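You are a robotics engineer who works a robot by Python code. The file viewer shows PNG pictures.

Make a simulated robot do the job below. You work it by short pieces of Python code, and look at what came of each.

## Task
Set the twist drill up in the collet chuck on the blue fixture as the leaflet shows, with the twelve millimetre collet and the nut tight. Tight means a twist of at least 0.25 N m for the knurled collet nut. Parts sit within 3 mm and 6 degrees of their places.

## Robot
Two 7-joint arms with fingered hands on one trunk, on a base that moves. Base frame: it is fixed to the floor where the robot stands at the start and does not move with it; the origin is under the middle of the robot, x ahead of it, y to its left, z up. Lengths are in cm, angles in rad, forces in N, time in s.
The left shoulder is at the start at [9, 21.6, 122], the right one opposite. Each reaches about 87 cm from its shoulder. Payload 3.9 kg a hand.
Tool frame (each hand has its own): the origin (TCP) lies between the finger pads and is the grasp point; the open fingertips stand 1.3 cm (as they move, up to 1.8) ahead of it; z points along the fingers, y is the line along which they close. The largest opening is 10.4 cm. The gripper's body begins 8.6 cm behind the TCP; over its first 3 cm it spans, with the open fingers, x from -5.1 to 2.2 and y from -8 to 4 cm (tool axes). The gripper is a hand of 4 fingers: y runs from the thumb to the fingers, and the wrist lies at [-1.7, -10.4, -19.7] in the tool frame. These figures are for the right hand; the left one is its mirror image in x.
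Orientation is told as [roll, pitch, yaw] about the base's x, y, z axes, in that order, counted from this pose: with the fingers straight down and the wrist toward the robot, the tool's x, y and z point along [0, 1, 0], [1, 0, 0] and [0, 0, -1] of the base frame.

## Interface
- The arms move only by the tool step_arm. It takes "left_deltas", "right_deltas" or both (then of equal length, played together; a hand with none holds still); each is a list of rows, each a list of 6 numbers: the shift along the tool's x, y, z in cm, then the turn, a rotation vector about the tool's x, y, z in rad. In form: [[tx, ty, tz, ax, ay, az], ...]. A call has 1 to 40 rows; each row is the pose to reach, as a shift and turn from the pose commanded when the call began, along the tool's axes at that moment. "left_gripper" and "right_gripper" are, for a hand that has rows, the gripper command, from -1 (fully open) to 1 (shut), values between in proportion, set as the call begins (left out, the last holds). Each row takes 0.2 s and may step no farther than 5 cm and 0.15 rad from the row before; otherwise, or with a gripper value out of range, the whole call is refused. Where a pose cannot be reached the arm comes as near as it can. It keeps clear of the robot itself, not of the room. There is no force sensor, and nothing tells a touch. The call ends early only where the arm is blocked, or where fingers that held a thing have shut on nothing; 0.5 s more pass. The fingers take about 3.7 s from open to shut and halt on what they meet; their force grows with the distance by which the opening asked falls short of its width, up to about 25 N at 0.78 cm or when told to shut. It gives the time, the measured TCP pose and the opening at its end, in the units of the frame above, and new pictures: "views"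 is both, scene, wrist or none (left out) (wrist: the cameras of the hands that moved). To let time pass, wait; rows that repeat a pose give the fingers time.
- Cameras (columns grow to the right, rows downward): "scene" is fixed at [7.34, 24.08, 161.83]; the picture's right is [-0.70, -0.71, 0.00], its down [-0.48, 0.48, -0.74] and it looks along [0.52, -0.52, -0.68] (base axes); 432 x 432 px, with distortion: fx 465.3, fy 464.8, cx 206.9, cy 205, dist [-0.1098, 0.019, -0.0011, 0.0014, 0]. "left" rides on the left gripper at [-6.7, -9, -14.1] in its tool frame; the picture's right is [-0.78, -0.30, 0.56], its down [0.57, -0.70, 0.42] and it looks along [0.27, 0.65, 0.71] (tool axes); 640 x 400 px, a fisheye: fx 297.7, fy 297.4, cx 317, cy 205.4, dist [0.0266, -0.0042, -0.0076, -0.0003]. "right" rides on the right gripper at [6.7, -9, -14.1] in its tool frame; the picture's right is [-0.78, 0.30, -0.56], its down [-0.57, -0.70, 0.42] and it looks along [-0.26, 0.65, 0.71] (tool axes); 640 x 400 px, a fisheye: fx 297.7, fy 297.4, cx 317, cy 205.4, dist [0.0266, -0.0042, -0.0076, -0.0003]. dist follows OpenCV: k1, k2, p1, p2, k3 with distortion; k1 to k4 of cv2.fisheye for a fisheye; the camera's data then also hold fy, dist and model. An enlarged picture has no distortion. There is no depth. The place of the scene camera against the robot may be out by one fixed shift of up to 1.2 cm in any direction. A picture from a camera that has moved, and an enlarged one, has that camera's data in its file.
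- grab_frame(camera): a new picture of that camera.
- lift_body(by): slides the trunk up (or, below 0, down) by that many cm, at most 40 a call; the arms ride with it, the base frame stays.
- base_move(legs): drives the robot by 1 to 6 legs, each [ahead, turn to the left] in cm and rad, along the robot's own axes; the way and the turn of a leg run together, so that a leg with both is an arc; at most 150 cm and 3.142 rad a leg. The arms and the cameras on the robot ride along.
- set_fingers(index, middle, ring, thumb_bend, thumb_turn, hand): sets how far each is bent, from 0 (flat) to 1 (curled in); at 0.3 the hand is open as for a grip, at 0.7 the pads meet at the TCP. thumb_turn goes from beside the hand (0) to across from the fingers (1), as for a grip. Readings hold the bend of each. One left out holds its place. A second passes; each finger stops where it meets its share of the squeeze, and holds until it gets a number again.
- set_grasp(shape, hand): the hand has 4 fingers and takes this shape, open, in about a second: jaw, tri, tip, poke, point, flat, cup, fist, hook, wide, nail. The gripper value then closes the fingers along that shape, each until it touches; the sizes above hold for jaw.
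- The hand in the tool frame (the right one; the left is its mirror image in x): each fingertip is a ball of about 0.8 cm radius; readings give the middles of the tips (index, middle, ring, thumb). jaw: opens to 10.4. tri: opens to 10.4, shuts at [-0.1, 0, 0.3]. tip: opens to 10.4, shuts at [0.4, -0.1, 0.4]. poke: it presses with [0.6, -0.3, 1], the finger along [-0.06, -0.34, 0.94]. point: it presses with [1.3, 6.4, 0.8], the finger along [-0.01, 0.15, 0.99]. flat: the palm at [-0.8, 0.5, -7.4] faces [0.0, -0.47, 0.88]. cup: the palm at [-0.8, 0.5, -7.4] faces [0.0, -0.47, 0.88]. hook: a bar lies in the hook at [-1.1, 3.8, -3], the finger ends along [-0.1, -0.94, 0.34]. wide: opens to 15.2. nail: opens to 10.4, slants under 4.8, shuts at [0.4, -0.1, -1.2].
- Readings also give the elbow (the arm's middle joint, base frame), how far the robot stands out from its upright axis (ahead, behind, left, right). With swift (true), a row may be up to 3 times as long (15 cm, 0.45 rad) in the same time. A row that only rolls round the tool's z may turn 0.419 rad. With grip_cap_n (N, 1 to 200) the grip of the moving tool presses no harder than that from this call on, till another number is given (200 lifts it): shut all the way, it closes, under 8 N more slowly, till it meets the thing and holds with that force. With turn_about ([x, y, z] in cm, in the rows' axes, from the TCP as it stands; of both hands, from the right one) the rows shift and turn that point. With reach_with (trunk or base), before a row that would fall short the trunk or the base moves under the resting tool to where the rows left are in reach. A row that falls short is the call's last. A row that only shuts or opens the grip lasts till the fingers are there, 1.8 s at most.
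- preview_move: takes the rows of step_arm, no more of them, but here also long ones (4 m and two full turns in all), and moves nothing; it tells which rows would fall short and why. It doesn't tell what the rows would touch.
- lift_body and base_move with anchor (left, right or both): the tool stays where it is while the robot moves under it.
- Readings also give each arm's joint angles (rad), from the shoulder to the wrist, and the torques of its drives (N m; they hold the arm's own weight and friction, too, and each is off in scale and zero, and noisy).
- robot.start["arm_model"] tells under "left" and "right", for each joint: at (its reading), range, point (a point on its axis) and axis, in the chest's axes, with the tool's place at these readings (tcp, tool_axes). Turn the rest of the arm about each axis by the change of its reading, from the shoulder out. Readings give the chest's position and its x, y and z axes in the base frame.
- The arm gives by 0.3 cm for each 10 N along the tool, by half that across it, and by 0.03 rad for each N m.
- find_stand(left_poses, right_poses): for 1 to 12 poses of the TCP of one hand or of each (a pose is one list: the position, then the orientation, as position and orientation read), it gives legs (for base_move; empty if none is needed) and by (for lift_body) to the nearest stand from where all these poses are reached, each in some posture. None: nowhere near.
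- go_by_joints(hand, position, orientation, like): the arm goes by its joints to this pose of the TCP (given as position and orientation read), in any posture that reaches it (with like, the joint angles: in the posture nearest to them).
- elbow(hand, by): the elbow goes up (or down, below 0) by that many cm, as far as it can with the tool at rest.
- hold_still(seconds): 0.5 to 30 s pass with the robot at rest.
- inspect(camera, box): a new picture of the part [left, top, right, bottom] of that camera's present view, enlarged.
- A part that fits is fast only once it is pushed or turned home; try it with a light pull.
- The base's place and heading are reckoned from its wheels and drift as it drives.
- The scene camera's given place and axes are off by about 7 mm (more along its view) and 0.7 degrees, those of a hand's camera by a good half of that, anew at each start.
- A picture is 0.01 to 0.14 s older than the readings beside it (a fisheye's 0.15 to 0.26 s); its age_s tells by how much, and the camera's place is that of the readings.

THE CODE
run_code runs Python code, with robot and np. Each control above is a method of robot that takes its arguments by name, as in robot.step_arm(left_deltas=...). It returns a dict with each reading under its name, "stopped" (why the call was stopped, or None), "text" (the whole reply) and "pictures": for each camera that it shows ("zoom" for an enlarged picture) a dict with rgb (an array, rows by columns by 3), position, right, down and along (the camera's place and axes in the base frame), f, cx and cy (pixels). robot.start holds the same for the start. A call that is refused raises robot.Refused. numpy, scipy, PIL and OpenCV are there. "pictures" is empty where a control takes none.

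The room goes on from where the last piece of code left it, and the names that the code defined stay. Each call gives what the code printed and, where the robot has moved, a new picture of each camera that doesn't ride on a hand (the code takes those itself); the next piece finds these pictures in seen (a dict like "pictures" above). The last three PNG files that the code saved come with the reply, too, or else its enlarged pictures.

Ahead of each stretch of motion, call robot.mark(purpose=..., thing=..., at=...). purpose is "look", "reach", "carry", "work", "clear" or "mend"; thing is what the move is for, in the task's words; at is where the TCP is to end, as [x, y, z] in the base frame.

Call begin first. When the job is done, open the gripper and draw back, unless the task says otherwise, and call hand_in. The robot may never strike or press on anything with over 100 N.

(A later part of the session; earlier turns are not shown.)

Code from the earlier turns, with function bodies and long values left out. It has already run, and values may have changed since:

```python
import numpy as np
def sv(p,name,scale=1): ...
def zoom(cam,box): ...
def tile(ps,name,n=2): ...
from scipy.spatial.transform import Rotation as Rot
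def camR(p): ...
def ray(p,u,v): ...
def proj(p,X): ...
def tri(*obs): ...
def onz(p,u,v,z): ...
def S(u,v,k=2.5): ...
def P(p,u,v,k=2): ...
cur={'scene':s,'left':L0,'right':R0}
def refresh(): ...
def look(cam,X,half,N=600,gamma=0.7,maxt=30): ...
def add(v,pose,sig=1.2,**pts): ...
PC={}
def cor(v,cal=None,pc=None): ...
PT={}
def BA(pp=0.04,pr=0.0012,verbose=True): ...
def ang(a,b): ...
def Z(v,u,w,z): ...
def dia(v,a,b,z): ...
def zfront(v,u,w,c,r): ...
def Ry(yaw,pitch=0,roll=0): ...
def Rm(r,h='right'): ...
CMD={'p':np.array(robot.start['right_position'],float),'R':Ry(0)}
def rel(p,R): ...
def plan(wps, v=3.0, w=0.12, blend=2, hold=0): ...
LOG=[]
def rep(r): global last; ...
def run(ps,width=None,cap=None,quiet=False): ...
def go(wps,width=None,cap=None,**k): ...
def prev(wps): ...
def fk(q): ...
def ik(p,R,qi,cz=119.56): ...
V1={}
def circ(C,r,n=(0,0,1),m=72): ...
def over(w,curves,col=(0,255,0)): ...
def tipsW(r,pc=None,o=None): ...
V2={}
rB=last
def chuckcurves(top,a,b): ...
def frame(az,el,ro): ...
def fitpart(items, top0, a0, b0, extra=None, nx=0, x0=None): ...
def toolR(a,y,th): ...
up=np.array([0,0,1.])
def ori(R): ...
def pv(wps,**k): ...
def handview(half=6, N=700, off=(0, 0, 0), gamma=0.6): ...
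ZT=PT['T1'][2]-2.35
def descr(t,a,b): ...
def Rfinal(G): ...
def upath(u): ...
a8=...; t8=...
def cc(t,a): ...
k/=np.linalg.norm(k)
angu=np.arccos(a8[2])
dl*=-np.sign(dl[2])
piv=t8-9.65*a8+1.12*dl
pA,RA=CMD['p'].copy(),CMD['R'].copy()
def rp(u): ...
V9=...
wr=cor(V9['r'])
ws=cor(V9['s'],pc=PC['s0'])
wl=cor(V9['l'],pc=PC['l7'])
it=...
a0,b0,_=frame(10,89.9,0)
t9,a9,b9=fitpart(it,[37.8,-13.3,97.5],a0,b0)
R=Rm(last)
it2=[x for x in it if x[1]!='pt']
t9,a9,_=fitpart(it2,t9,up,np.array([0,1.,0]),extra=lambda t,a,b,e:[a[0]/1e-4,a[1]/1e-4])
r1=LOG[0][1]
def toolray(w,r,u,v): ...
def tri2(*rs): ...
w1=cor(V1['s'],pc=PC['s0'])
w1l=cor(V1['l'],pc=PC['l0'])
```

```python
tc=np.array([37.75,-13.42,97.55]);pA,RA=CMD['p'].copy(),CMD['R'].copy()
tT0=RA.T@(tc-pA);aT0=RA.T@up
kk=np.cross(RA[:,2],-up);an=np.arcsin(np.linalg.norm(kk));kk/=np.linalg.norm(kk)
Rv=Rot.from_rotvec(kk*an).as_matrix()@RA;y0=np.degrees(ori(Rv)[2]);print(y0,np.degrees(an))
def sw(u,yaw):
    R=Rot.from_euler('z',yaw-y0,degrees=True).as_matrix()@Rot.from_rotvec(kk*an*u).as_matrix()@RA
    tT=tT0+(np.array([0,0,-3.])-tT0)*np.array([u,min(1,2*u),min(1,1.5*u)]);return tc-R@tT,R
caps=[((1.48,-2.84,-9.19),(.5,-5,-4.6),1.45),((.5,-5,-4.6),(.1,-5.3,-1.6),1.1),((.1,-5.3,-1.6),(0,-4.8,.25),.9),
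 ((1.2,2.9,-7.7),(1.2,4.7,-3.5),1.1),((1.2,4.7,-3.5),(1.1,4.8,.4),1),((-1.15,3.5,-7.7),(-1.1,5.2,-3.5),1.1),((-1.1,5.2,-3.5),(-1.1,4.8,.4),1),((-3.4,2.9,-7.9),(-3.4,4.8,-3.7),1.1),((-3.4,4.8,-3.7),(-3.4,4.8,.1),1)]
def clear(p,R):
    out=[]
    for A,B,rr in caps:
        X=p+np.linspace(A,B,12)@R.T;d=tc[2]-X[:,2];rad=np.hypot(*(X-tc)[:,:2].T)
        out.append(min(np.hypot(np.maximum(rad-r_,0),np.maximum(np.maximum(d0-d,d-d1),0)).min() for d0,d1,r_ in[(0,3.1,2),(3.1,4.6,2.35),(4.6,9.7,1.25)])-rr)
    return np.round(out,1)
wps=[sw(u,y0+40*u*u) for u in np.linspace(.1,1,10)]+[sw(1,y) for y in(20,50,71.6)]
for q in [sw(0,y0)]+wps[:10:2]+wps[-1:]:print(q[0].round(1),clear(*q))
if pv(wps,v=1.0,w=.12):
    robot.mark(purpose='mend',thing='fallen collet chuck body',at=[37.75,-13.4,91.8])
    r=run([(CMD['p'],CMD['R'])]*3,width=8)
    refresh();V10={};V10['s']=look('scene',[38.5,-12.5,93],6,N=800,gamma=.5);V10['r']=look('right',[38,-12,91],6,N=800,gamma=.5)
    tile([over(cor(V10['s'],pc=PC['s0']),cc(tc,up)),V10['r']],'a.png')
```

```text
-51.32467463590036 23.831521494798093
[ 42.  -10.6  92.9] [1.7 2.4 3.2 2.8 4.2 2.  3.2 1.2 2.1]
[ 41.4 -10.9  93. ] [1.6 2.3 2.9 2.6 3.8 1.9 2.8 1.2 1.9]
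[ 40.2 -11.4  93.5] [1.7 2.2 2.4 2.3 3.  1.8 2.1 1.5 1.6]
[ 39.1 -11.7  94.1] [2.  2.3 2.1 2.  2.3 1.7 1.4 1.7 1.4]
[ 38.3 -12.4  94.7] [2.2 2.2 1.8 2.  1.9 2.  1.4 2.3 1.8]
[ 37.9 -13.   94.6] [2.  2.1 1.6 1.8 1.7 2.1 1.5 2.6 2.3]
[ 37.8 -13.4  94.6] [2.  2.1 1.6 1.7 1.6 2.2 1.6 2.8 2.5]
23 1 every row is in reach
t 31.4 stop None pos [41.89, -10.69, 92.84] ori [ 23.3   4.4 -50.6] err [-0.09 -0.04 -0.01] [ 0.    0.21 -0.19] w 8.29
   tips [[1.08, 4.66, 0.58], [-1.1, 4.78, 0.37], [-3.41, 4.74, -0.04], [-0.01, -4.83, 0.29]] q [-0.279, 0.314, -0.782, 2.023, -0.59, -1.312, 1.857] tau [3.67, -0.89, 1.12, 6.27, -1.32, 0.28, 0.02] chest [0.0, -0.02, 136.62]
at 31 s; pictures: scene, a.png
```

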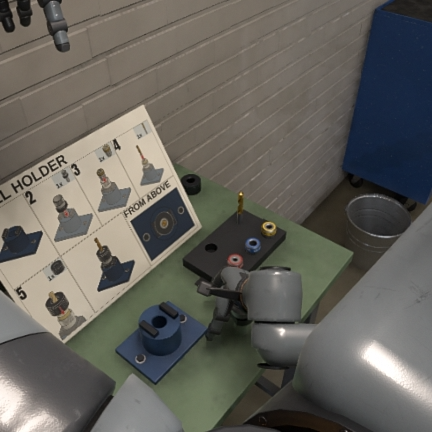

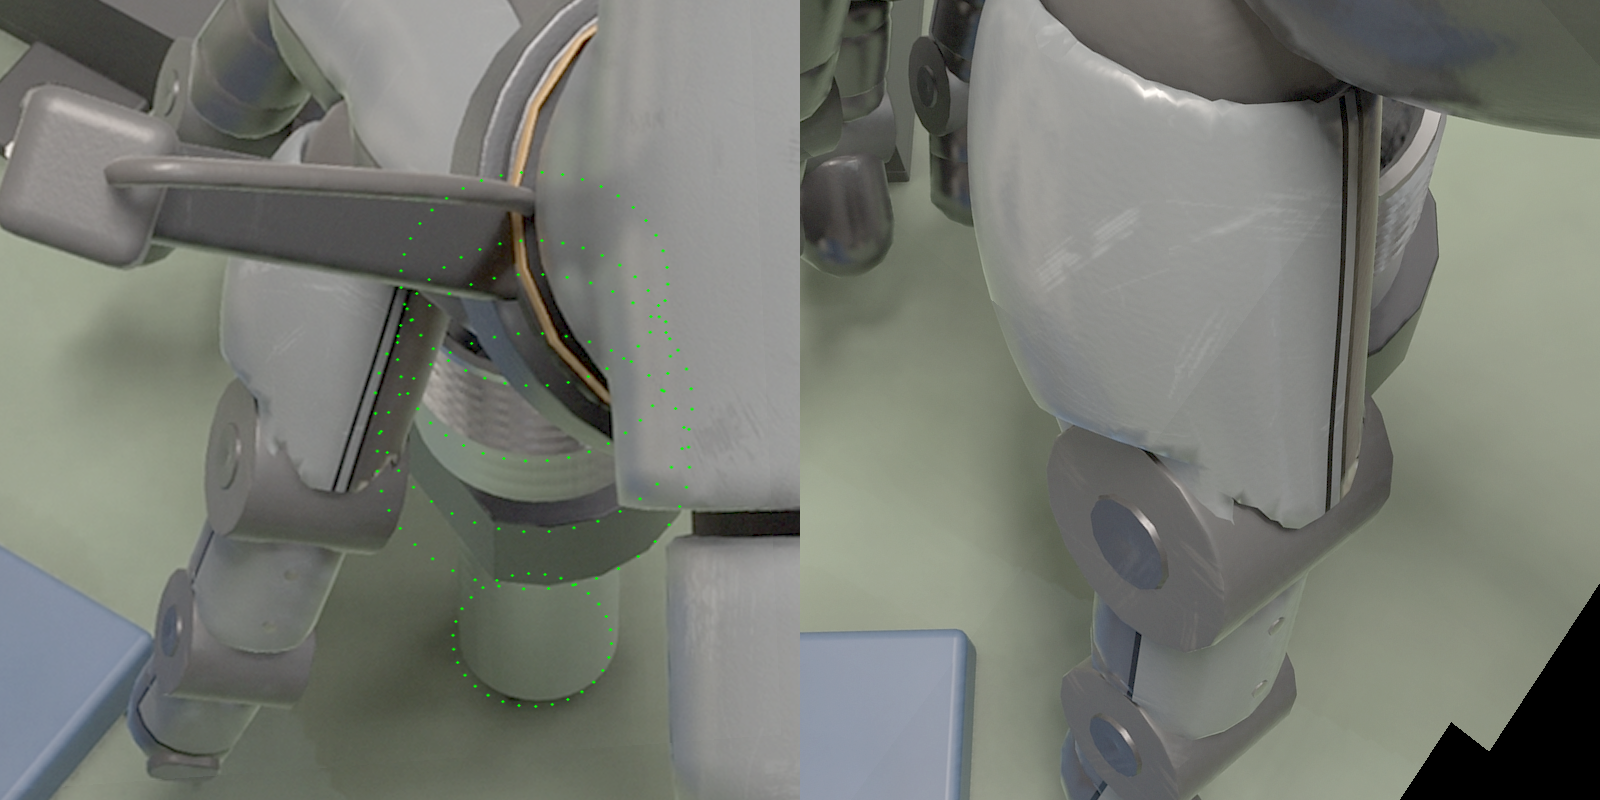

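```python
r=go(wps,v=1.0,w=.1)
refresh();V11={};r11=last
V11['s']=look('scene',tc-[0,0,3.5],7,N=900,gamma=.5);V11['r']=look('right',tc-[0,0,3],6,N=900,gamma=.5)
tile([over(cor(V11['s'],pc=PC['s0']),cc(tc,up)[:1]),over(cor(V11['r']),cc(tc,up)[:1])],'a.png')
V11['f']=look('right',[46,-3,93],6,N=700);sv(V11['f'],'b.png')
```

```text
t 37.1 stop None pos [37.61, -13.55, 94.48] ori [-0.1 -0.1 71.4] err [-0.14 -0.13 -0.07] [ 0.02 -0.13 -0.21] w 8.28
   tips [[1.08, 4.66, 0.58], [-1.1, 4.78, 0.37], [-3.41, 4.74, -0.04], [-0.01, -4.83, 0.29]] q [0.426, 1.319, -1.169, 2.297, 0.956, -0.553, -0.136] tau [8.81, 7.86, 7.16, 2.86, -0.71, 0.66, 0.1] chest [-0.02, -0.04, 136.62]
at 37 s; pictures: scene, a.png, b.png
```

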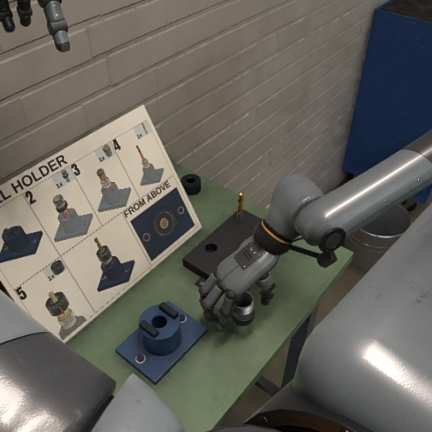

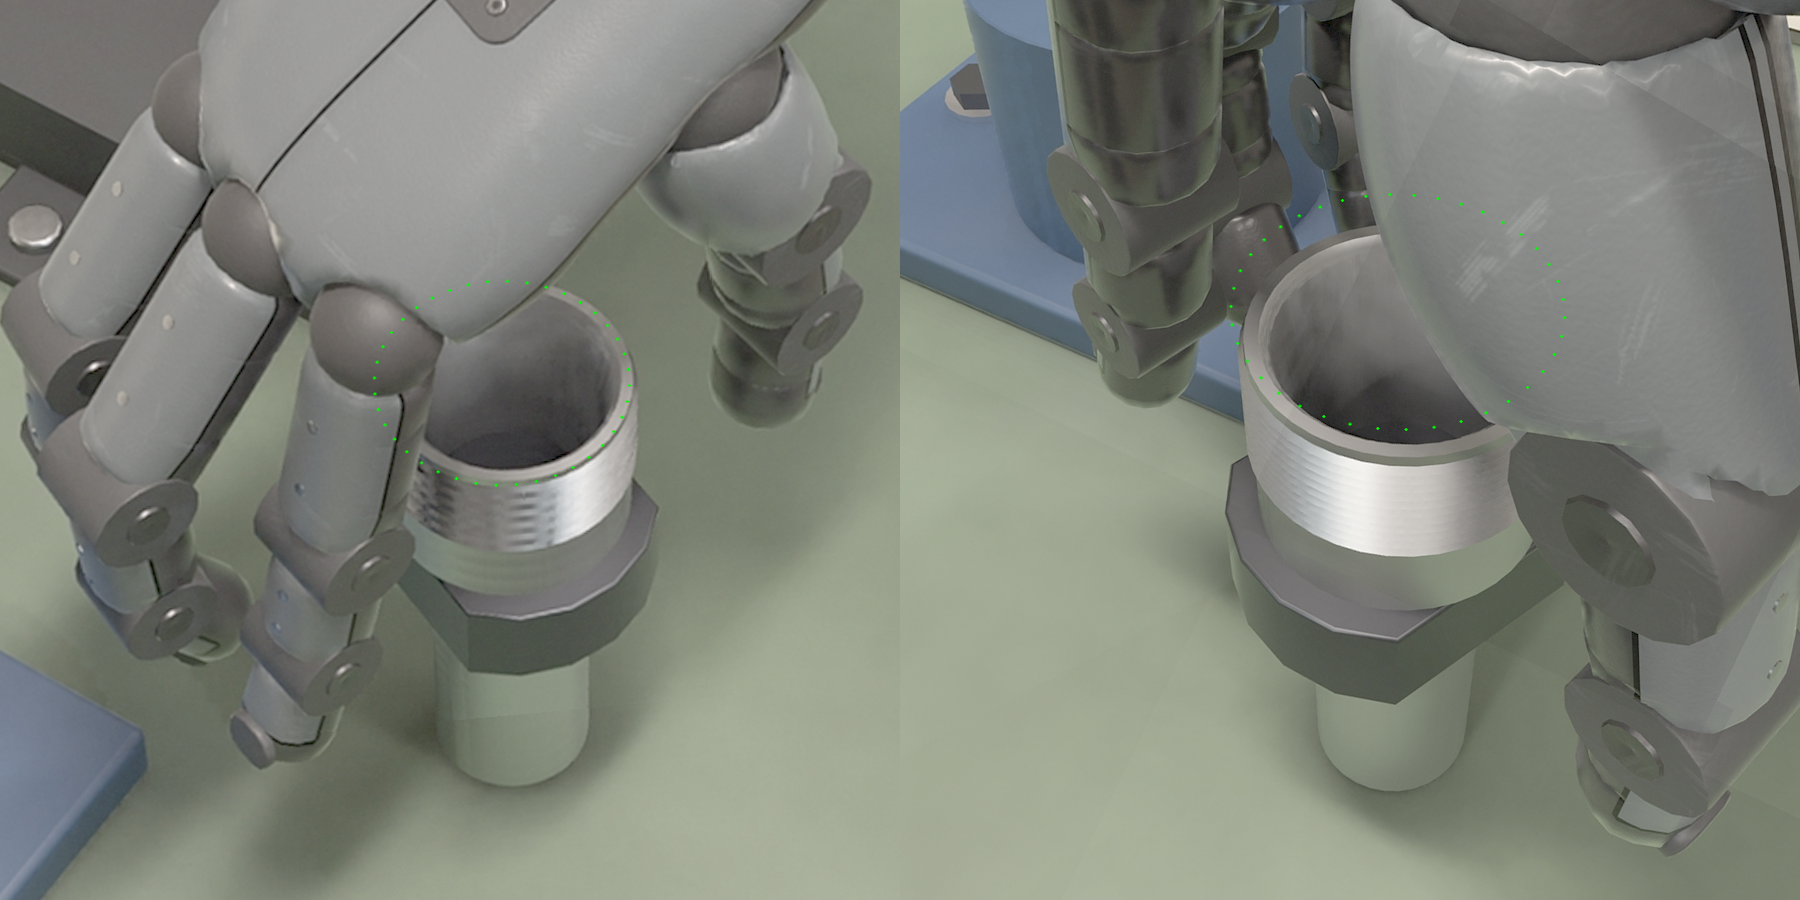

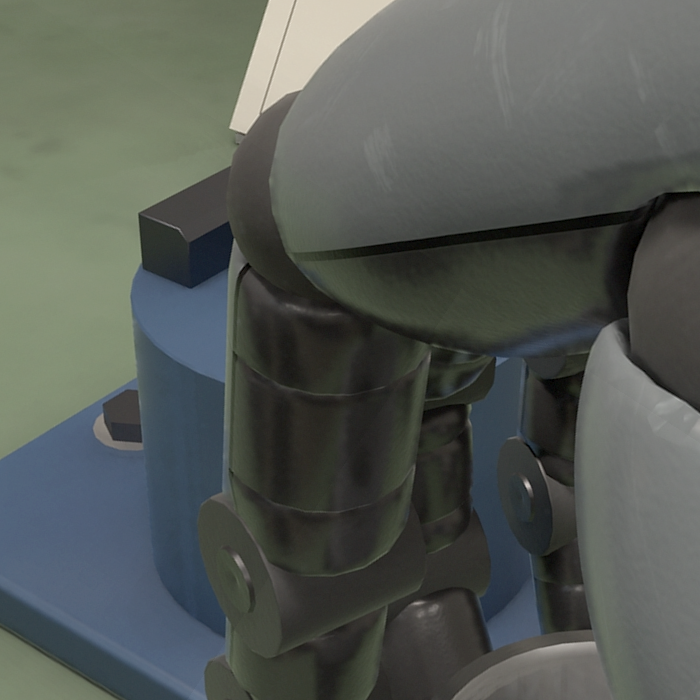

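```python
print(last['right_bend'],[l[1]['right_bend'] for l in LOG])
wr=cor(V11['r']);ws=cor(V11['s'],pc=PC['s0'])
itr=[(wr,'sil',1.23,[(417,690),(419,735),(574,655),(567,735)]),(wr,'circ',(9.55,1.23),[(492,791),(440,772),(545,770)]),
(wr,'circ',(0,1.72),[(358,345),(500,443),(410,415),(585,424),(410,264),(475,236)]),(wr,'circ',(1.75,1.97),[(500,556),(400,524),(600,528)]),
(wr,'pt',(3.1,1.51,1.8),[(497,639)]),(wr,'pt',(4.6,1.51,1.8),[(495,703)]),(wr,'pt',(3.1,1.51,-1.8),[(332,463)])]
b0=np.array([np.cos(2.82),np.sin(2.82),0])
tr_,ar_,br_=fitpart(itr,tc,up,b0);descr(tr_,ar_,br_)
R=Rm(last);print('in tool: top',(R.T@(tr_-last['right_position'])).round(2),'a',(R.T@ar_).round(3),'b',(R.T@br_).round(3))
its=[(ws,'sil',1.23,[(436,660),(437,720),(590,665),(589,725)]),(ws,'circ',(9.55,1.23),[(513,785),(465,771),(565,768)]),(ws,'circ',(0,1.72),[(620,380),(510,469),(440,451),(590,440),(580,308)]),
(ws,'pt',(3.1,1.51,-1.8),[(469,617)]),(ws,'pt',(4.6,1.51,-1.8),[(470,672)]),(ws,'pt',(3.1,1.51,1.8),[(658,508)])]
ts_,as_,bs_=fitpart(its,tc,up,b0,extra=lambda t,a,b,e:[(t[2]-9.68-ZT)/.05]);descr(ts_,as_,bs_)
T=tipsW(last)
V11['l']=look('left',tc+[0,2,-1],7,N=900,gamma=.5)
tile([over(w,[circ(t,.75,t-w['position'],30) for t in T]) for w in (ws,wr)],'a.png');sv(V11['l'],'b.png')
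```

```text
[0.37, 0.39, 0.39, 0.4, 0.99] [[0.43, 0.44, 0.95, 0.45, 0.99], [0.43, 0.44, 0.95, 0.45, 0.99], [0.58, 0.6, 1.0, 0.58, 1.0], [0.67, 0.69, 0.95, 0.67, 1.0], [0.33, 0.32, 0.36, 0.33, 0.98], [0.3, 0.3, 0.3, 0.34, 0.98], [0.45, 0.44, 0.44, 0.46, 0.99], [0.45, 0.44, 0.44, 0.46, 0.99], [0.7, 0.63, 0.64, 0.62, 1.0], [0.71, 0.71, 0.66, 0.7, 1.0], [0.7, 0.71, 0.69, 0.69, 1.0], [0.37, 0.39, 0.39, 0.4, 0.99], [0.37, 0.39, 0.39, 0.4, 0.99]]
res [ 0.8  1.1  1.4  3.7 -0.4  0.5 -0.3  0.8  0.6 -0.3 -1.2 -3.4 -0.3  1.3  0.3 -0.4 -0.3  2.  -0.5 -0.3 -0.1  1.8 -0.   0.   0.   0.  -0.  -0.1] x []
[ 37.78 -13.53  97.13] az 48.2 el 89.4 b [-0.953  0.304  0.004]
in tool: top [-0.16  0.08 -2.65] a [-0.006  0.01  -1.   ] b [ 1.    -0.016 -0.006]
res [ 0.2  1.5  1.6  0.8 -0.6  0.1 -0.1 -0.4 -0.3 -1.2  0.2 -0.5 -0.7  0.1 -0.1 -0.4  1.4 -1.2 -0.   0.   0.1 -0.  -0.   0.  -0.1] x []
[ 37.74 -13.53  97.56] az 80.2 el 89.6 b [-0.957  0.29  -0.001]
at 37 s; pictures: a.png, b.png
```

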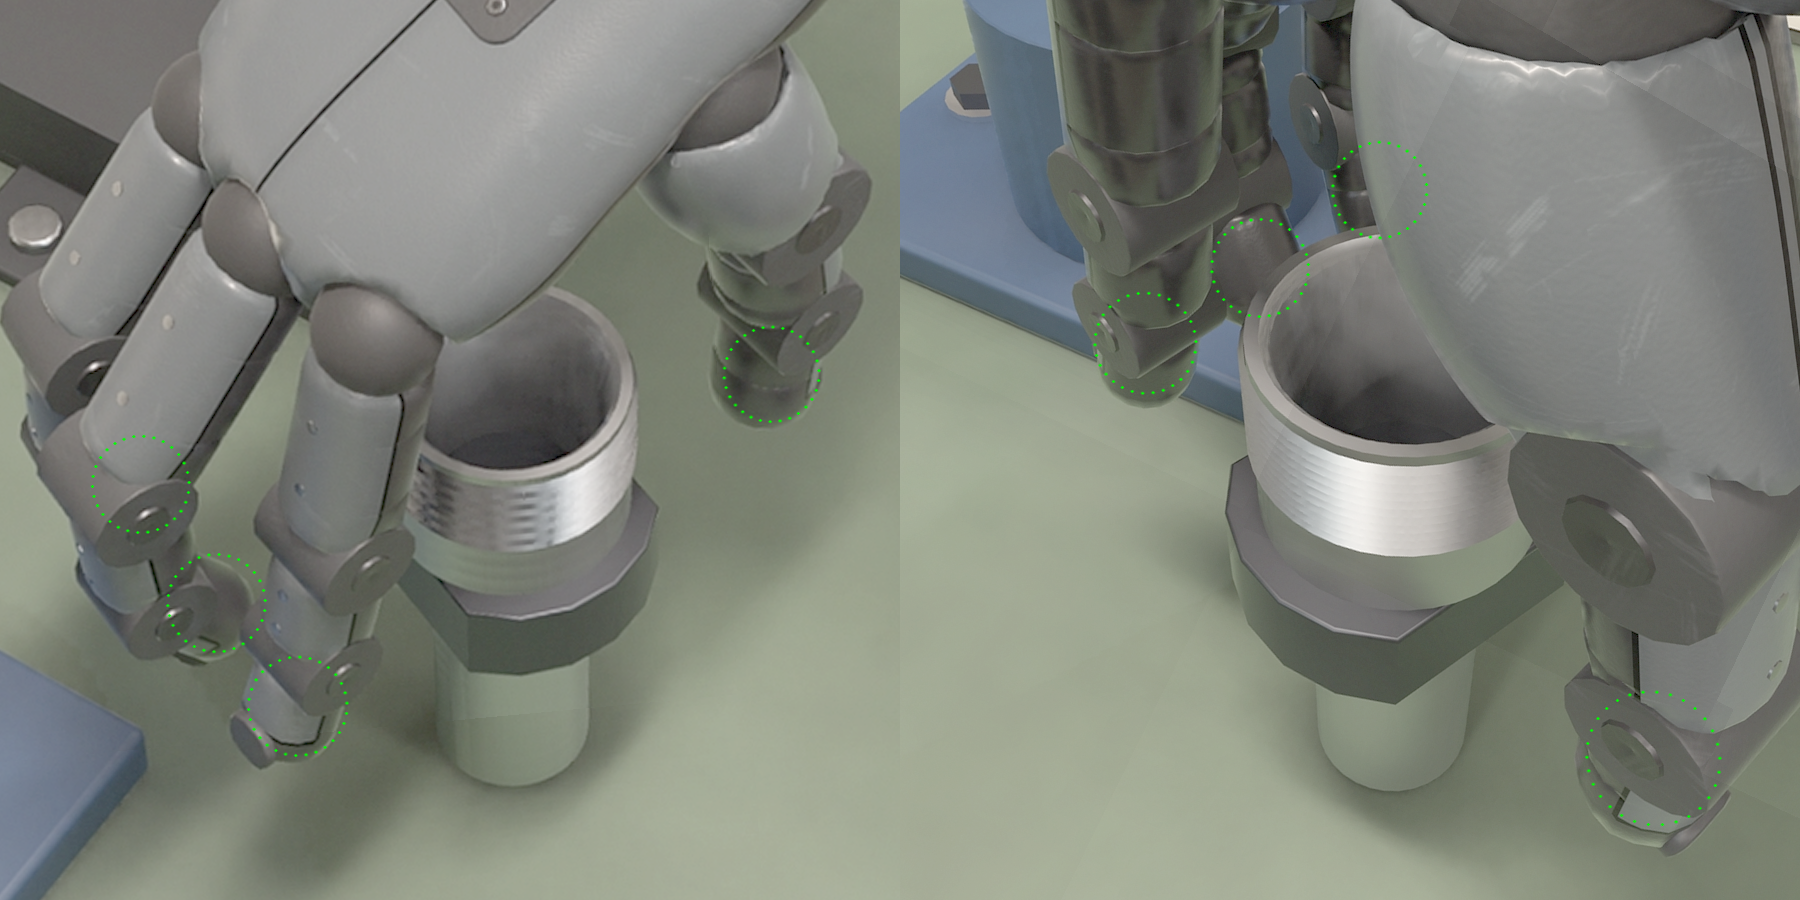

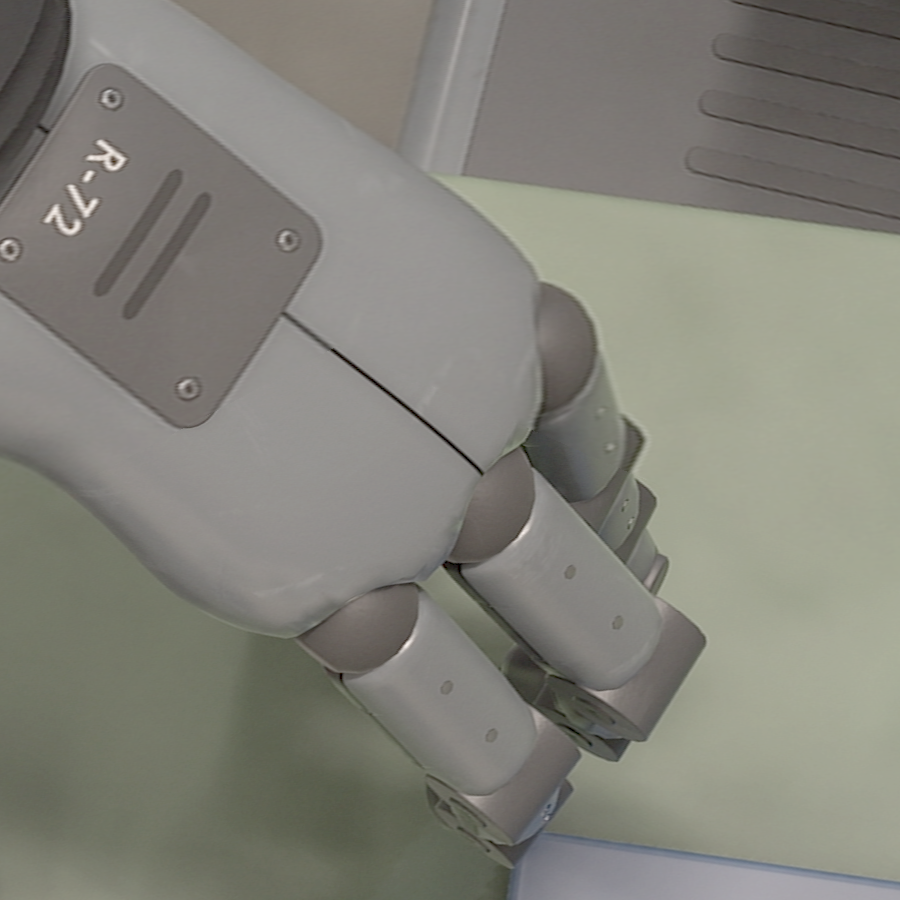

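```python
X,e=tri((ws,*proj(ws,ts_)[0]),(wr,*proj(wr,tr_)[0]));print(X,e,(R.T@(X-last['right_position'])).round(2))
p=CMD['p']+CMD['R']@np.array([-.07,.1,3.1])
r=go([(p,Ry(72.5))],v=1.2,width=4.2,cap=8)
r=run([(CMD['p'],CMD['R'])]*3,width=1.95)
def pair(X,hs=6,hr=5.5,N=800,name='a.png',gamma=.5):
    refresh();a=look('scene',X,hs,N=N,gamma=gamma);b=look('right',X,hr,N=N,gamma=gamma);tile([a,b],name);return {'s':a,'r':b,'rd':last}
V12=pair(CMD['p']+[0,0,1]);print(last['right_bend'])
```

```text
[ 37.75 -13.62  97.3 ] [0.1, 0.1] [-0.16 -0.02 -2.82]
t 38.6 stop None pos [37.84, -13.43, 91.39] ori [-0.2  0.1 72.5] err [-0.01 -0.08 -0.06] [-0.12 -0.2  -0.02] w 4.28
   tips [[0.94, 3.02, 0.39], [-1.08, 2.82, 0.47], [-3.21, 2.88, 0.02], [0.0, -2.94, 0.26]] q [0.417, 1.251, -1.208, 2.21, 0.946, -0.529, -0.19] tau [8.75, 7.81, 6.92, 3.17, -0.72, 0.68, 0.08] chest [0.0, -0.03, 136.62]
t 40.9 stop None pos [37.82, -13.43, 91.41] ori [-0.2  0.1 72.5] err [-0.03 -0.08 -0.04] [-0.12 -0.2  -0.02] w 1.99
   tips [[0.8, 1.67, 0.42], [-1.08, 1.62, 0.27], [-2.97, 1.19, 0.03], [0.04, -1.93, 0.3]] q [0.415, 1.251, -1.208, 2.211, 0.944, -0.529, -0.188] tau [8.99, 6.85, 7.01, 3.44, -0.61, 1.07, 0.05] chest [-0.01, -0.07, 136.62]
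[0.63, 0.64, 0.67, 0.62, 1.0]
at 41 s; pictures: scene, a.png
```

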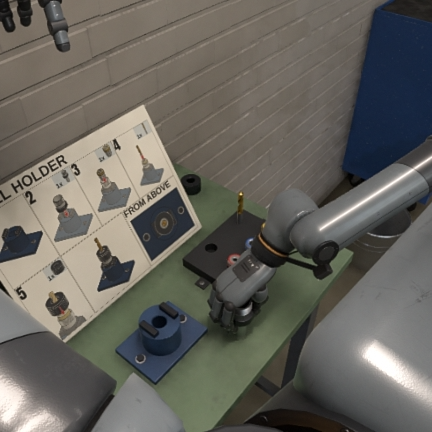

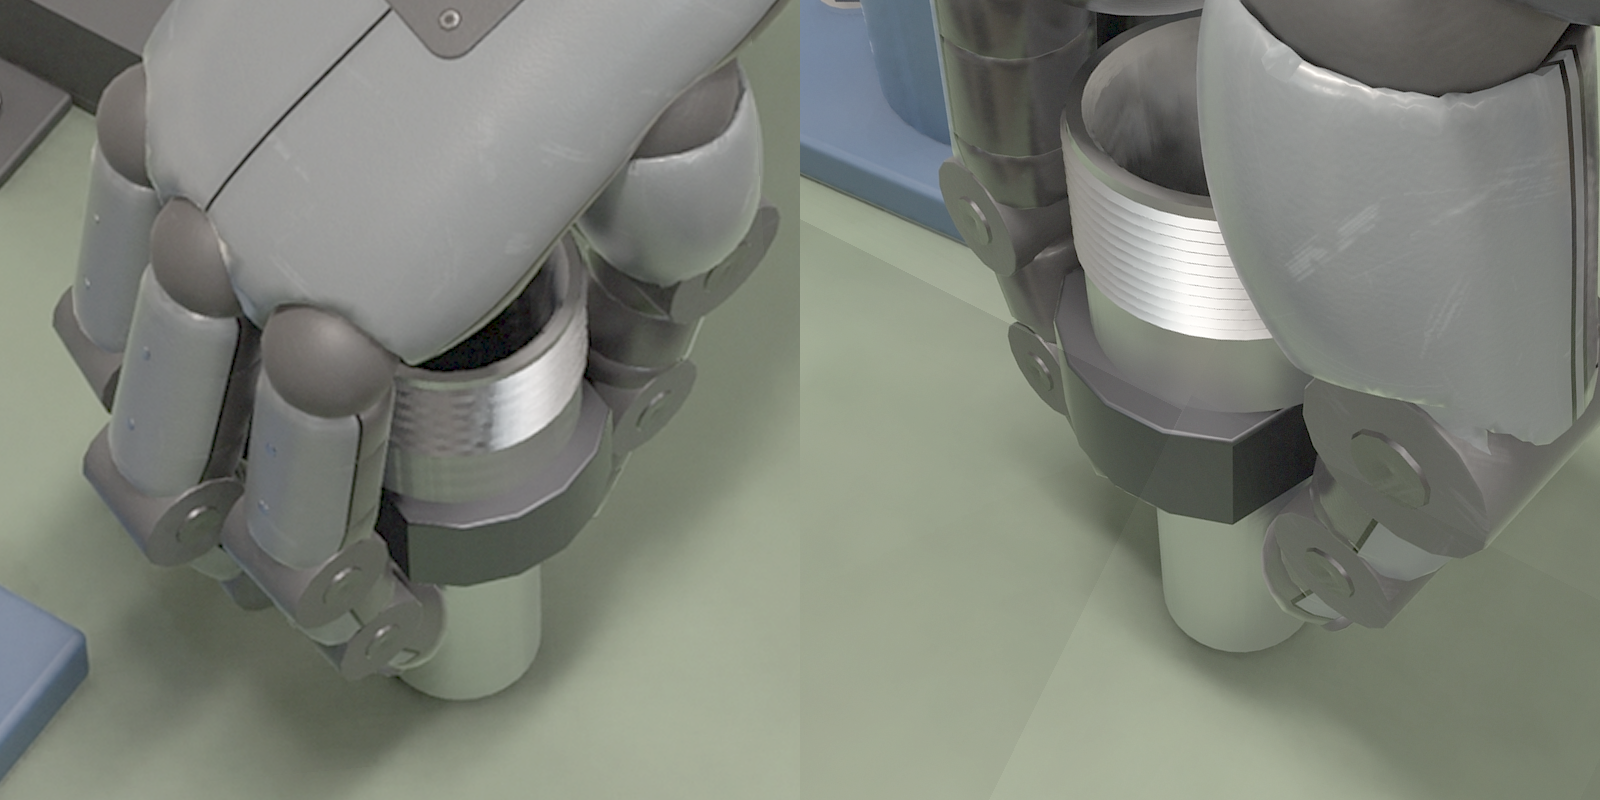

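```python
robot.mark(purpose='carry',thing='collet chuck body',at=[46.1,-1.75,97.2])
r=go([(CMD['p']+[0,0,1.0],CMD['R'])],v=.4,hold=4)
V13=pair(CMD['p']+[0,0,1]);print(last['right_bend'])
```

```text
t 43.2 stop None pos [37.74, -13.42, 92.23] ori [-0.2  0.1 72.5] err [-0.11 -0.07 -0.22] [-0.12 -0.2  -0.02] w 1.93
   tips [[0.71, 1.79, 0.43], [-1.09, 1.78, 0.37], [-2.97, 1.19, 0.03], [-0.04, -2.01, 0.33]] q [0.419, 1.269, -1.199, 2.236, 0.949, -0.538, -0.18] tau [9.79, 7.22, 8.32, 3.86, -0.8, 1.18, 0.1] chest [0.03, -0.05, 136.62]
[0.62, 0.63, 0.67, 0.62, 1.0]
at 43 s; pictures: scene, a.png
```

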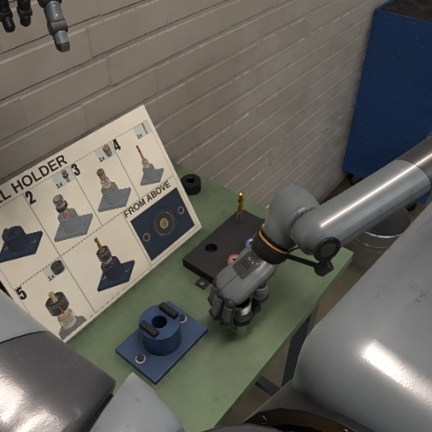

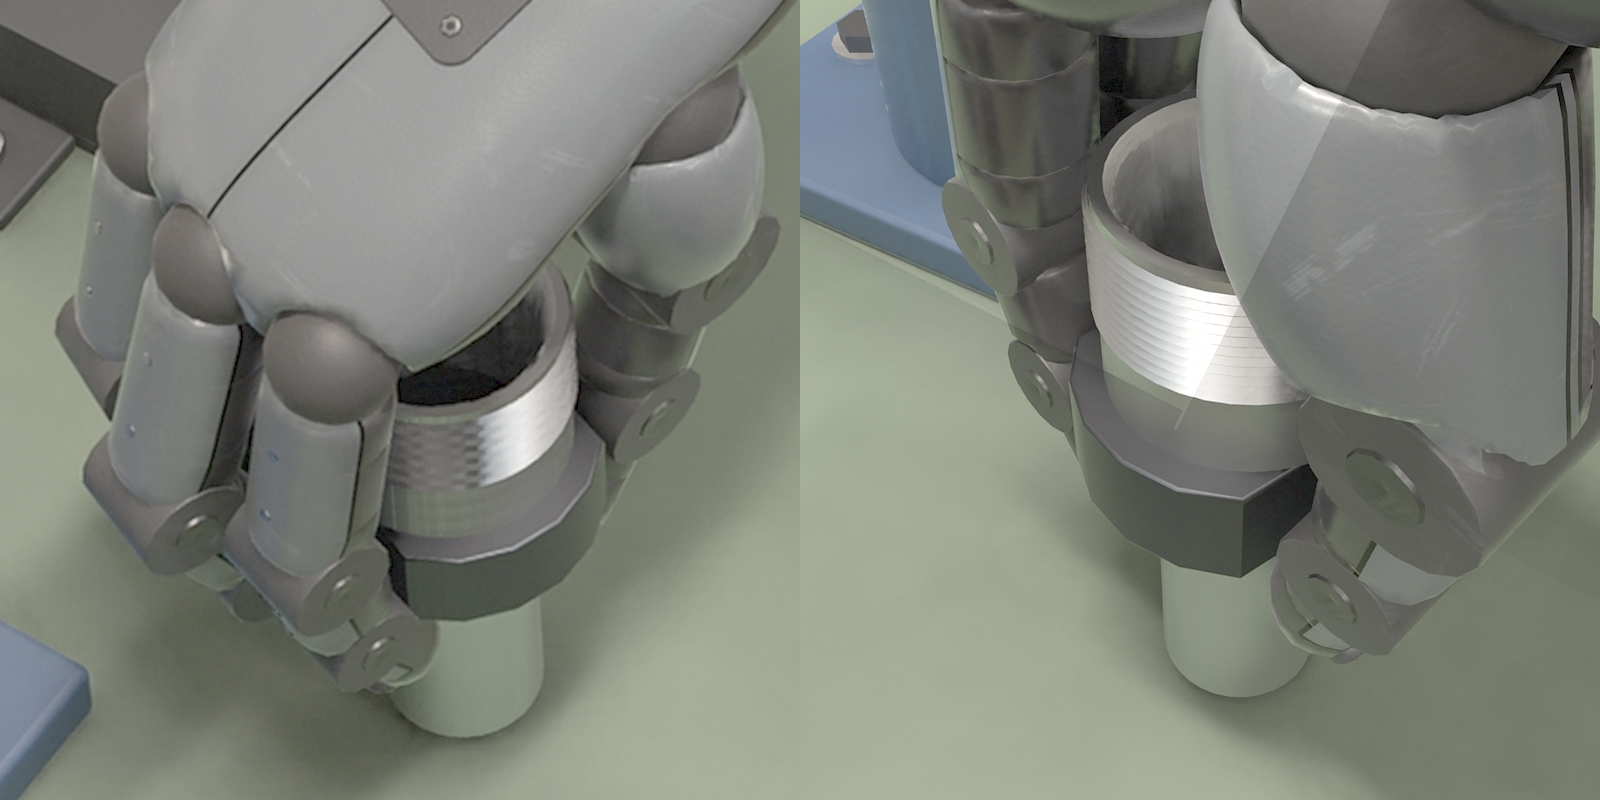

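```python
r=go([(CMD['p']+[0,0,1.0],CMD['R'])],v=.4,hold=4)
V14=pair(CMD['p']+[0,0,1]);print(last['right_bend'])
```

```text
t 45.5 stop None pos [37.9, -13.38, 93.25] ori [-0.1  0.1 72.5] err [ 0.05 -0.03 -0.2 ] [-0.09 -0.09 -0.02] w 2.1
   tips [[0.83, 1.96, 0.39], [-1.1, 1.8, 0.37], [-2.97, 1.19, 0.03], [0.08, -2.09, 0.29]] q [0.431, 1.29, -1.189, 2.26, 0.969, -0.548, -0.173] tau [10.36, 6.91, 8.82, 4.45, -0.84, 1.34, 0.11] chest [0.06, -0.05, 136.62]
[0.61, 0.62, 0.67, 0.61, 1.0]
at 46 s; pictures: scene, a.png
```

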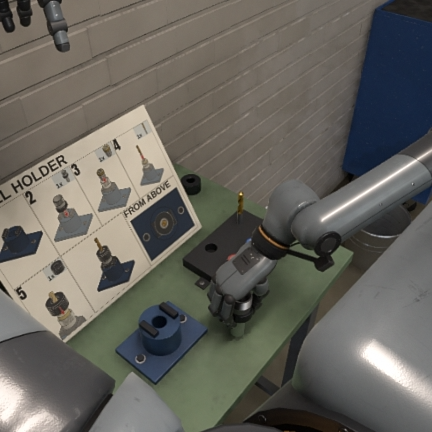

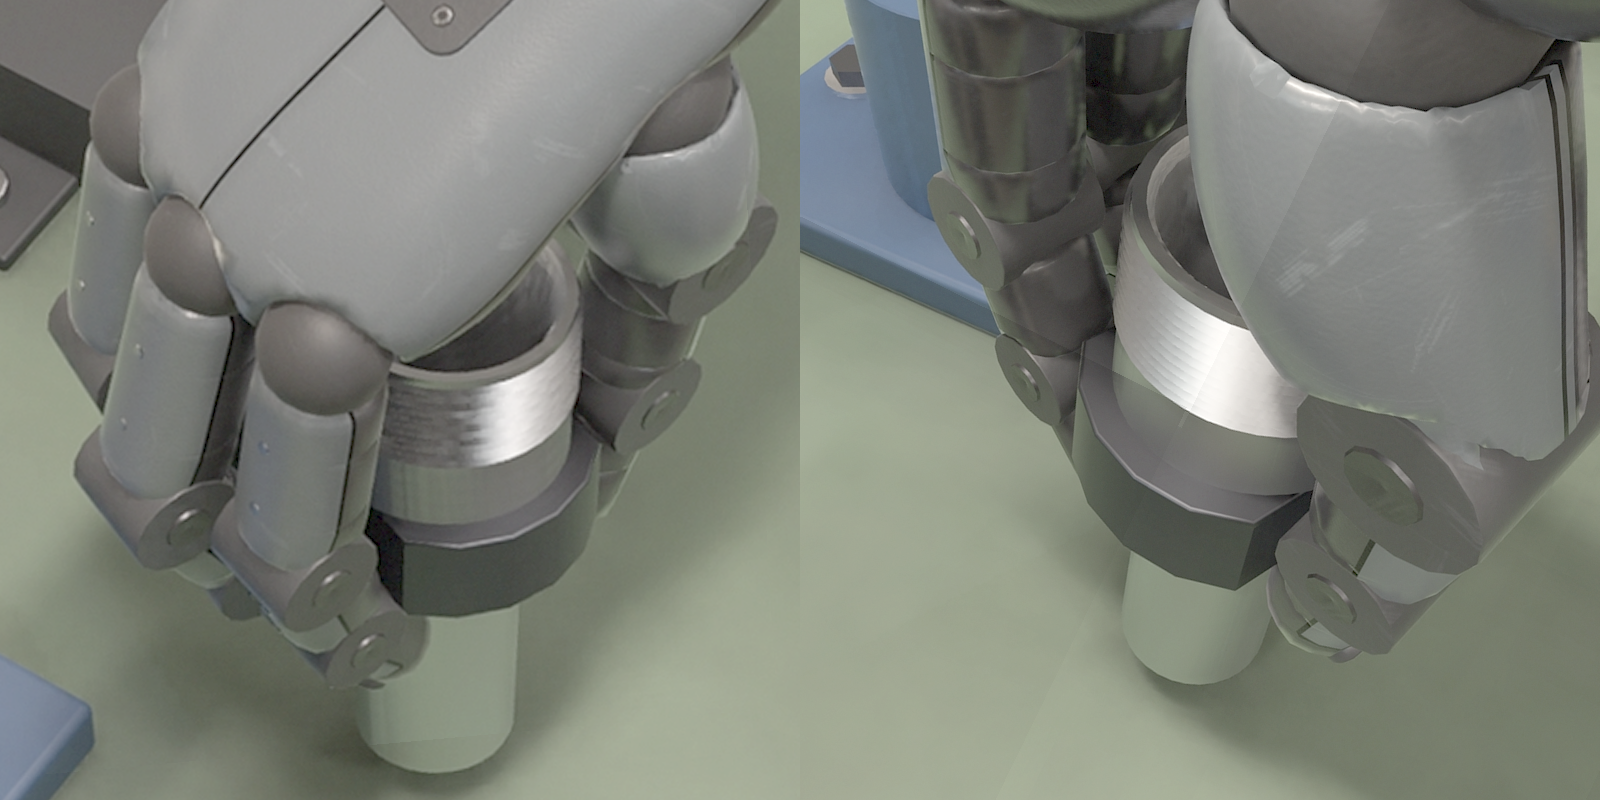

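```python
wr=cor(V14['r']);ws=cor(V14['s'],pc=PC['s0'])
itr=[(wr,'sil',1.25,[(328,560),(322,620),(466,635)]),(wr,'circ',(9.55,1.23),[(397,684),(345,665),(445,668)]),
(wr,'circ',(0,1.72),[(347,205),(370,258),(425,296),(362,163)]),(wr,'circ',(1.75,1.97),[(490,438),(390,411),(330,352)]),
(wr,'pt',(3.1,1.51,1.8),[(454,523)]),(wr,'pt',(4.6,1.51,1.8),[(440,590)]),(wr,'pt',(3.1,1.51,-1.8),[(284,343)])]
its=[(ws,'sil',1.25,[(357,695),(519,615),(515,715)]),(ws,'circ',(9.55,1.23),[(435,772),(380,754),(490,756)]),(ws,'circ',(0,1.72),[(560,290),(450,372),(400,363),(530,345)]),
(ws,'pt',(3.1,1.51,-1.8),[(403,545)]),(ws,'pt',(4.6,1.51,-1.8),[(401,612)]),(ws,'pt',(3.1,1.51,1.8),[(598,447)])]
def intool(t,a,b,r=None):
    r=r or last;R=Rm(r);G=dict(t=R.T@(t-r['right_position']),a=R.T@a,b=R.T@b);print('tool: top',G['t'].round(2),'a',G['a'].round(3),'b',G['b'].round(3),'flange bottom',(G['t']-4.6*G['a']).round(2),'end',(G['t']-9.68*G['a']).round(2),'end world',(t-9.68*a).round(2));return G
for I in(itr,its+itr):
    tt,aa,bb=fitpart(I,tc+[0,0,.6],up,b0);G=intool(tt,aa,bb)
def Jz(q):
    q=np.array(q,float);return np.array([(fk(q+np.eye(7)[i]*1e-4)[0]-fk(q)[0])/1e-4/100 for i in range(7)])
J=Jz(last['right_joint angles']);print(J[:,2].round(3))
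for l in LOG[-5:]:print(l[1]['right_joint torques'])
```

```text
res [ 2.7 -0.1  0.9 -0.6  0.7  0.2  0.7  1.2 -0.3 -1.4  0.8  0.2 -1.2  0.6  2.4 -2.1 -0.1  0.2  0.7  0.2  0.1  0.1  0.1 -0.1 -0. ] x []
tool: top [-0.5  -0.21 -4.65] a [-0.092 -0.1   -0.991] b [ 0.995 -0.039 -0.088] flange bottom [-0.08  0.25 -0.1 ] end [0.39 0.75 4.94] end world [ 37.77 -12.55  88.31]
res [-0.2 -1.1  0.3 -2.6 -1.6 -2.  -8.1 -1.  -0.4 -6.1  1.4  1.   1.1  1.6  4.2  1.1  3.4  0.5 -0.5  0.7  2.4  0.1  2.4  4.1  2.6 -2.1  2.1  2.3  0.9
  0.5  1.4 -2.4 -0.9  1.5 -3.8  0.3  0.1  0.1  0.1 -0.1 -0. ] x []
tool: top [-0.45 -0.33 -4.84] a [-0.089 -0.104 -0.991] b [ 0.996 -0.02  -0.087] flange bottom [-0.05  0.15 -0.29] end [0.41 0.68 4.74] end world [ 37.72 -12.62  88.51]
[ 0.294 -0.043  0.304  0.25  -0.032  0.1    0.01 ]
[8.81, 7.86, 7.16, 2.86, -0.71, 0.66, 0.1]
[8.75, 7.81, 6.92, 3.17, -0.72, 0.68, 0.08]
[8.99, 6.85, 7.01, 3.44, -0.61, 1.07, 0.05]
[9.79, 7.22, 8.32, 3.86, -0.8, 1.18, 0.1]
[10.36, 6.91, 8.82, 4.45, -0.84, 1.34, 0.11]
at 46 s; pictures: none, as the robot has not moved
```

```python
r=run([(CMD['p'],CMD['R'])]*5,width=1.45,cap=15)
V15=pair(CMD['p']+[0,0,1]);print(last['right_bend'])
```

```text
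t 46.7 stop None pos [37.9, -13.38, 93.25] ori [-0.1  0.1 72.5] err [ 0.05 -0.03 -0.2 ] [-0.09 -0.09 -0.02] w 1.99
   tips [[0.83, 1.96, 0.39], [-1.1, 1.8, 0.37], [-2.97, 1.19, 0.03], [0.01, -1.93, 0.31]] q [0.431, 1.29, -1.189, 2.26, 0.969, -0.548, -0.173] tau [10.46, 7.37, 8.98, 4.39, -0.85, 1.37, 0.11] chest [0.06, -0.05, 136.62]
[0.62, 0.62, 0.67, 0.62, 1.0]
at 47 s; pictures: scene, a.png
```

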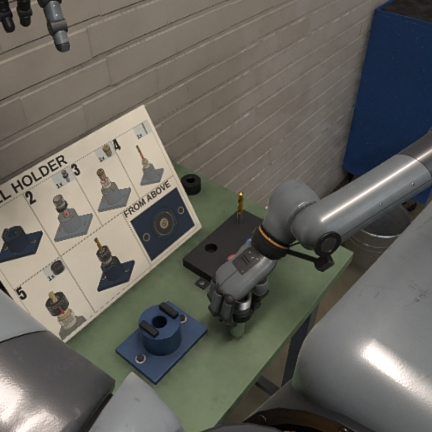

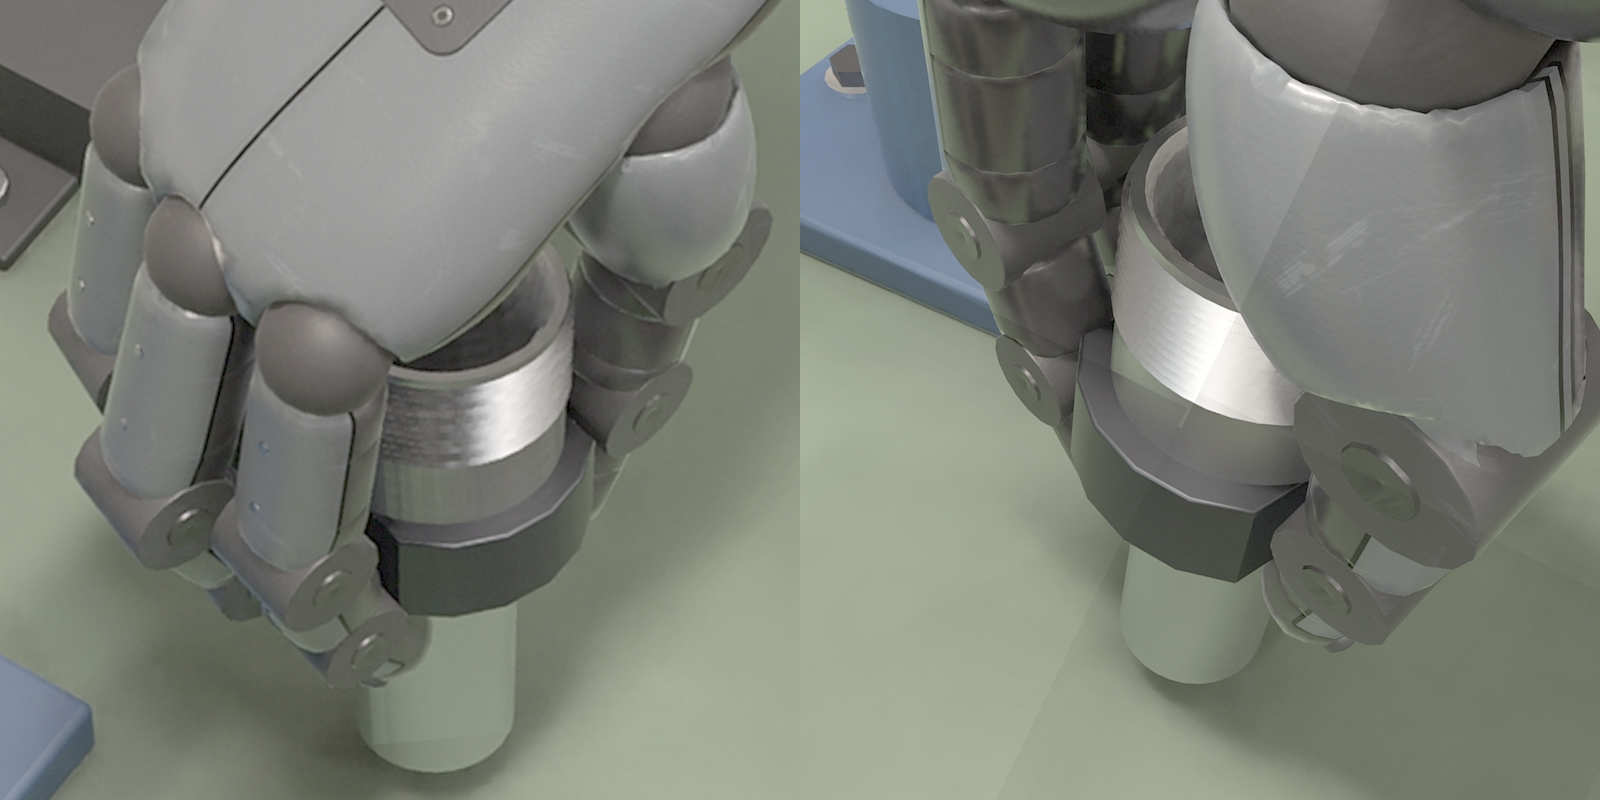

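```python
wr=cor(V15['r']);ws=cor(V15['s'],pc=PC['s0'])
itr=[(wr,'sil',1.25,[(326,560),(320,620),(465,635)]),(wr,'circ',(9.55,1.23),[(397,684),(344,665),(445,668)]),
(wr,'circ',(0,1.72),[(345,198),(368,249),(420,283),(361,156)]),(wr,'circ',(1.75,1.97),[(490,425),(390,402),(328,345)]),
(wr,'pt',(3.1,1.51,1.8),[(453,514)]),(wr,'pt',(4.6,1.51,1.8),[(438,583)]),(wr,'pt',(3.1,1.51,-1.8),[(281,336)])]
its=[(ws,'sil',1.25,[(357,695),(517,615),(514,715)]),(ws,'circ',(9.55,1.23),[(435,772),(380,754),(490,756)]),(ws,'circ',(0,1.72),[(556,290),(445,371),(400,364),(525,343)]),
(ws,'pt',(3.1,1.51,-1.8),[(398,545)]),(ws,'pt',(4.6,1.51,-1.8),[(399,612)]),(ws,'pt',(3.1,1.51,1.8),[(592,443)])]
tt,aa,bb=fitpart(its+itr,tc+[0,0,.6],up,b0);G=intool(tt,aa,bb)
Rf=Rfinal(G);print(np.degrees(ori(Rf)));endT=G['t']-9.68*G['a']
H=PT['hole'].copy();print(H)
e1=np.array([40.3,-12.3,89.0])
ok=pv([(e1-Rf@endT,Rf),(np.r_[41,-10,96.3]-Rf@endT,Rf),(np.r_[H[:2],96.3]-Rf@endT,Rf),(np.r_[H[:2],92]-Rf@endT,Rf)],v=1.5,w=.08)
if ok:
    r=go([(e1+[0,0,.2]-Rf@endT,Rf)],v=.8,w=.06,blend=3)
    V16=pair(CMD['p']+[0,0,1]);print(last['right_bend'])
```

```text
res [-0.2 -1.3 -0.9 -2.2 -1.4 -1.6 -5.  -1.1 -1.3 -4.8  1.7  0.8  0.4  1.5  4.8  1.8  3.8  1.1 -0.3  1.6  3.1  1.2  2.8  5.1  3.  -3.2  0.6  2.4  1.8
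  1.   1.5 -1.1 -0.7  2.3 -2.6  0.2  0.1  0.1  0.1 -0.1 -0. ] x []
tool: top [-0.51 -0.22 -4.89] a [-0.097 -0.093 -0.991] b [ 0.995 -0.028 -0.094] flange bottom [-0.06  0.21 -0.33] end [0.43 0.68 4.7 ] end world [ 37.71 -12.61  88.55]
[-5.57065838  5.35317801 93.78937909]
[46.19964817 -1.85917478 94.43224065]
22 1 every row is in reach
t 49.1 stop None pos [40.32, -12.59, 93.79] ori [-5.6  5.3 93.7] err [ 0.04 -0.05 -0.17] [ 0.08 -0.04 -0.05] w 1.99
   tips [[0.83, 1.96, 0.39], [-1.1, 1.8, 0.37], [-2.97, 1.19, 0.03], [0.01, -1.93, 0.31]] q [0.677, 1.218, -1.295, 2.192, 1.23, -0.693, -0.616] tau [12.73, 7.09, 9.42, 3.56, -0.6, 1.09, 0.08] chest [0.05, -0.18, 136.68]
[0.62, 0.62, 0.67, 0.62, 1.0]
at 49 s; pictures: scene, a.png
```

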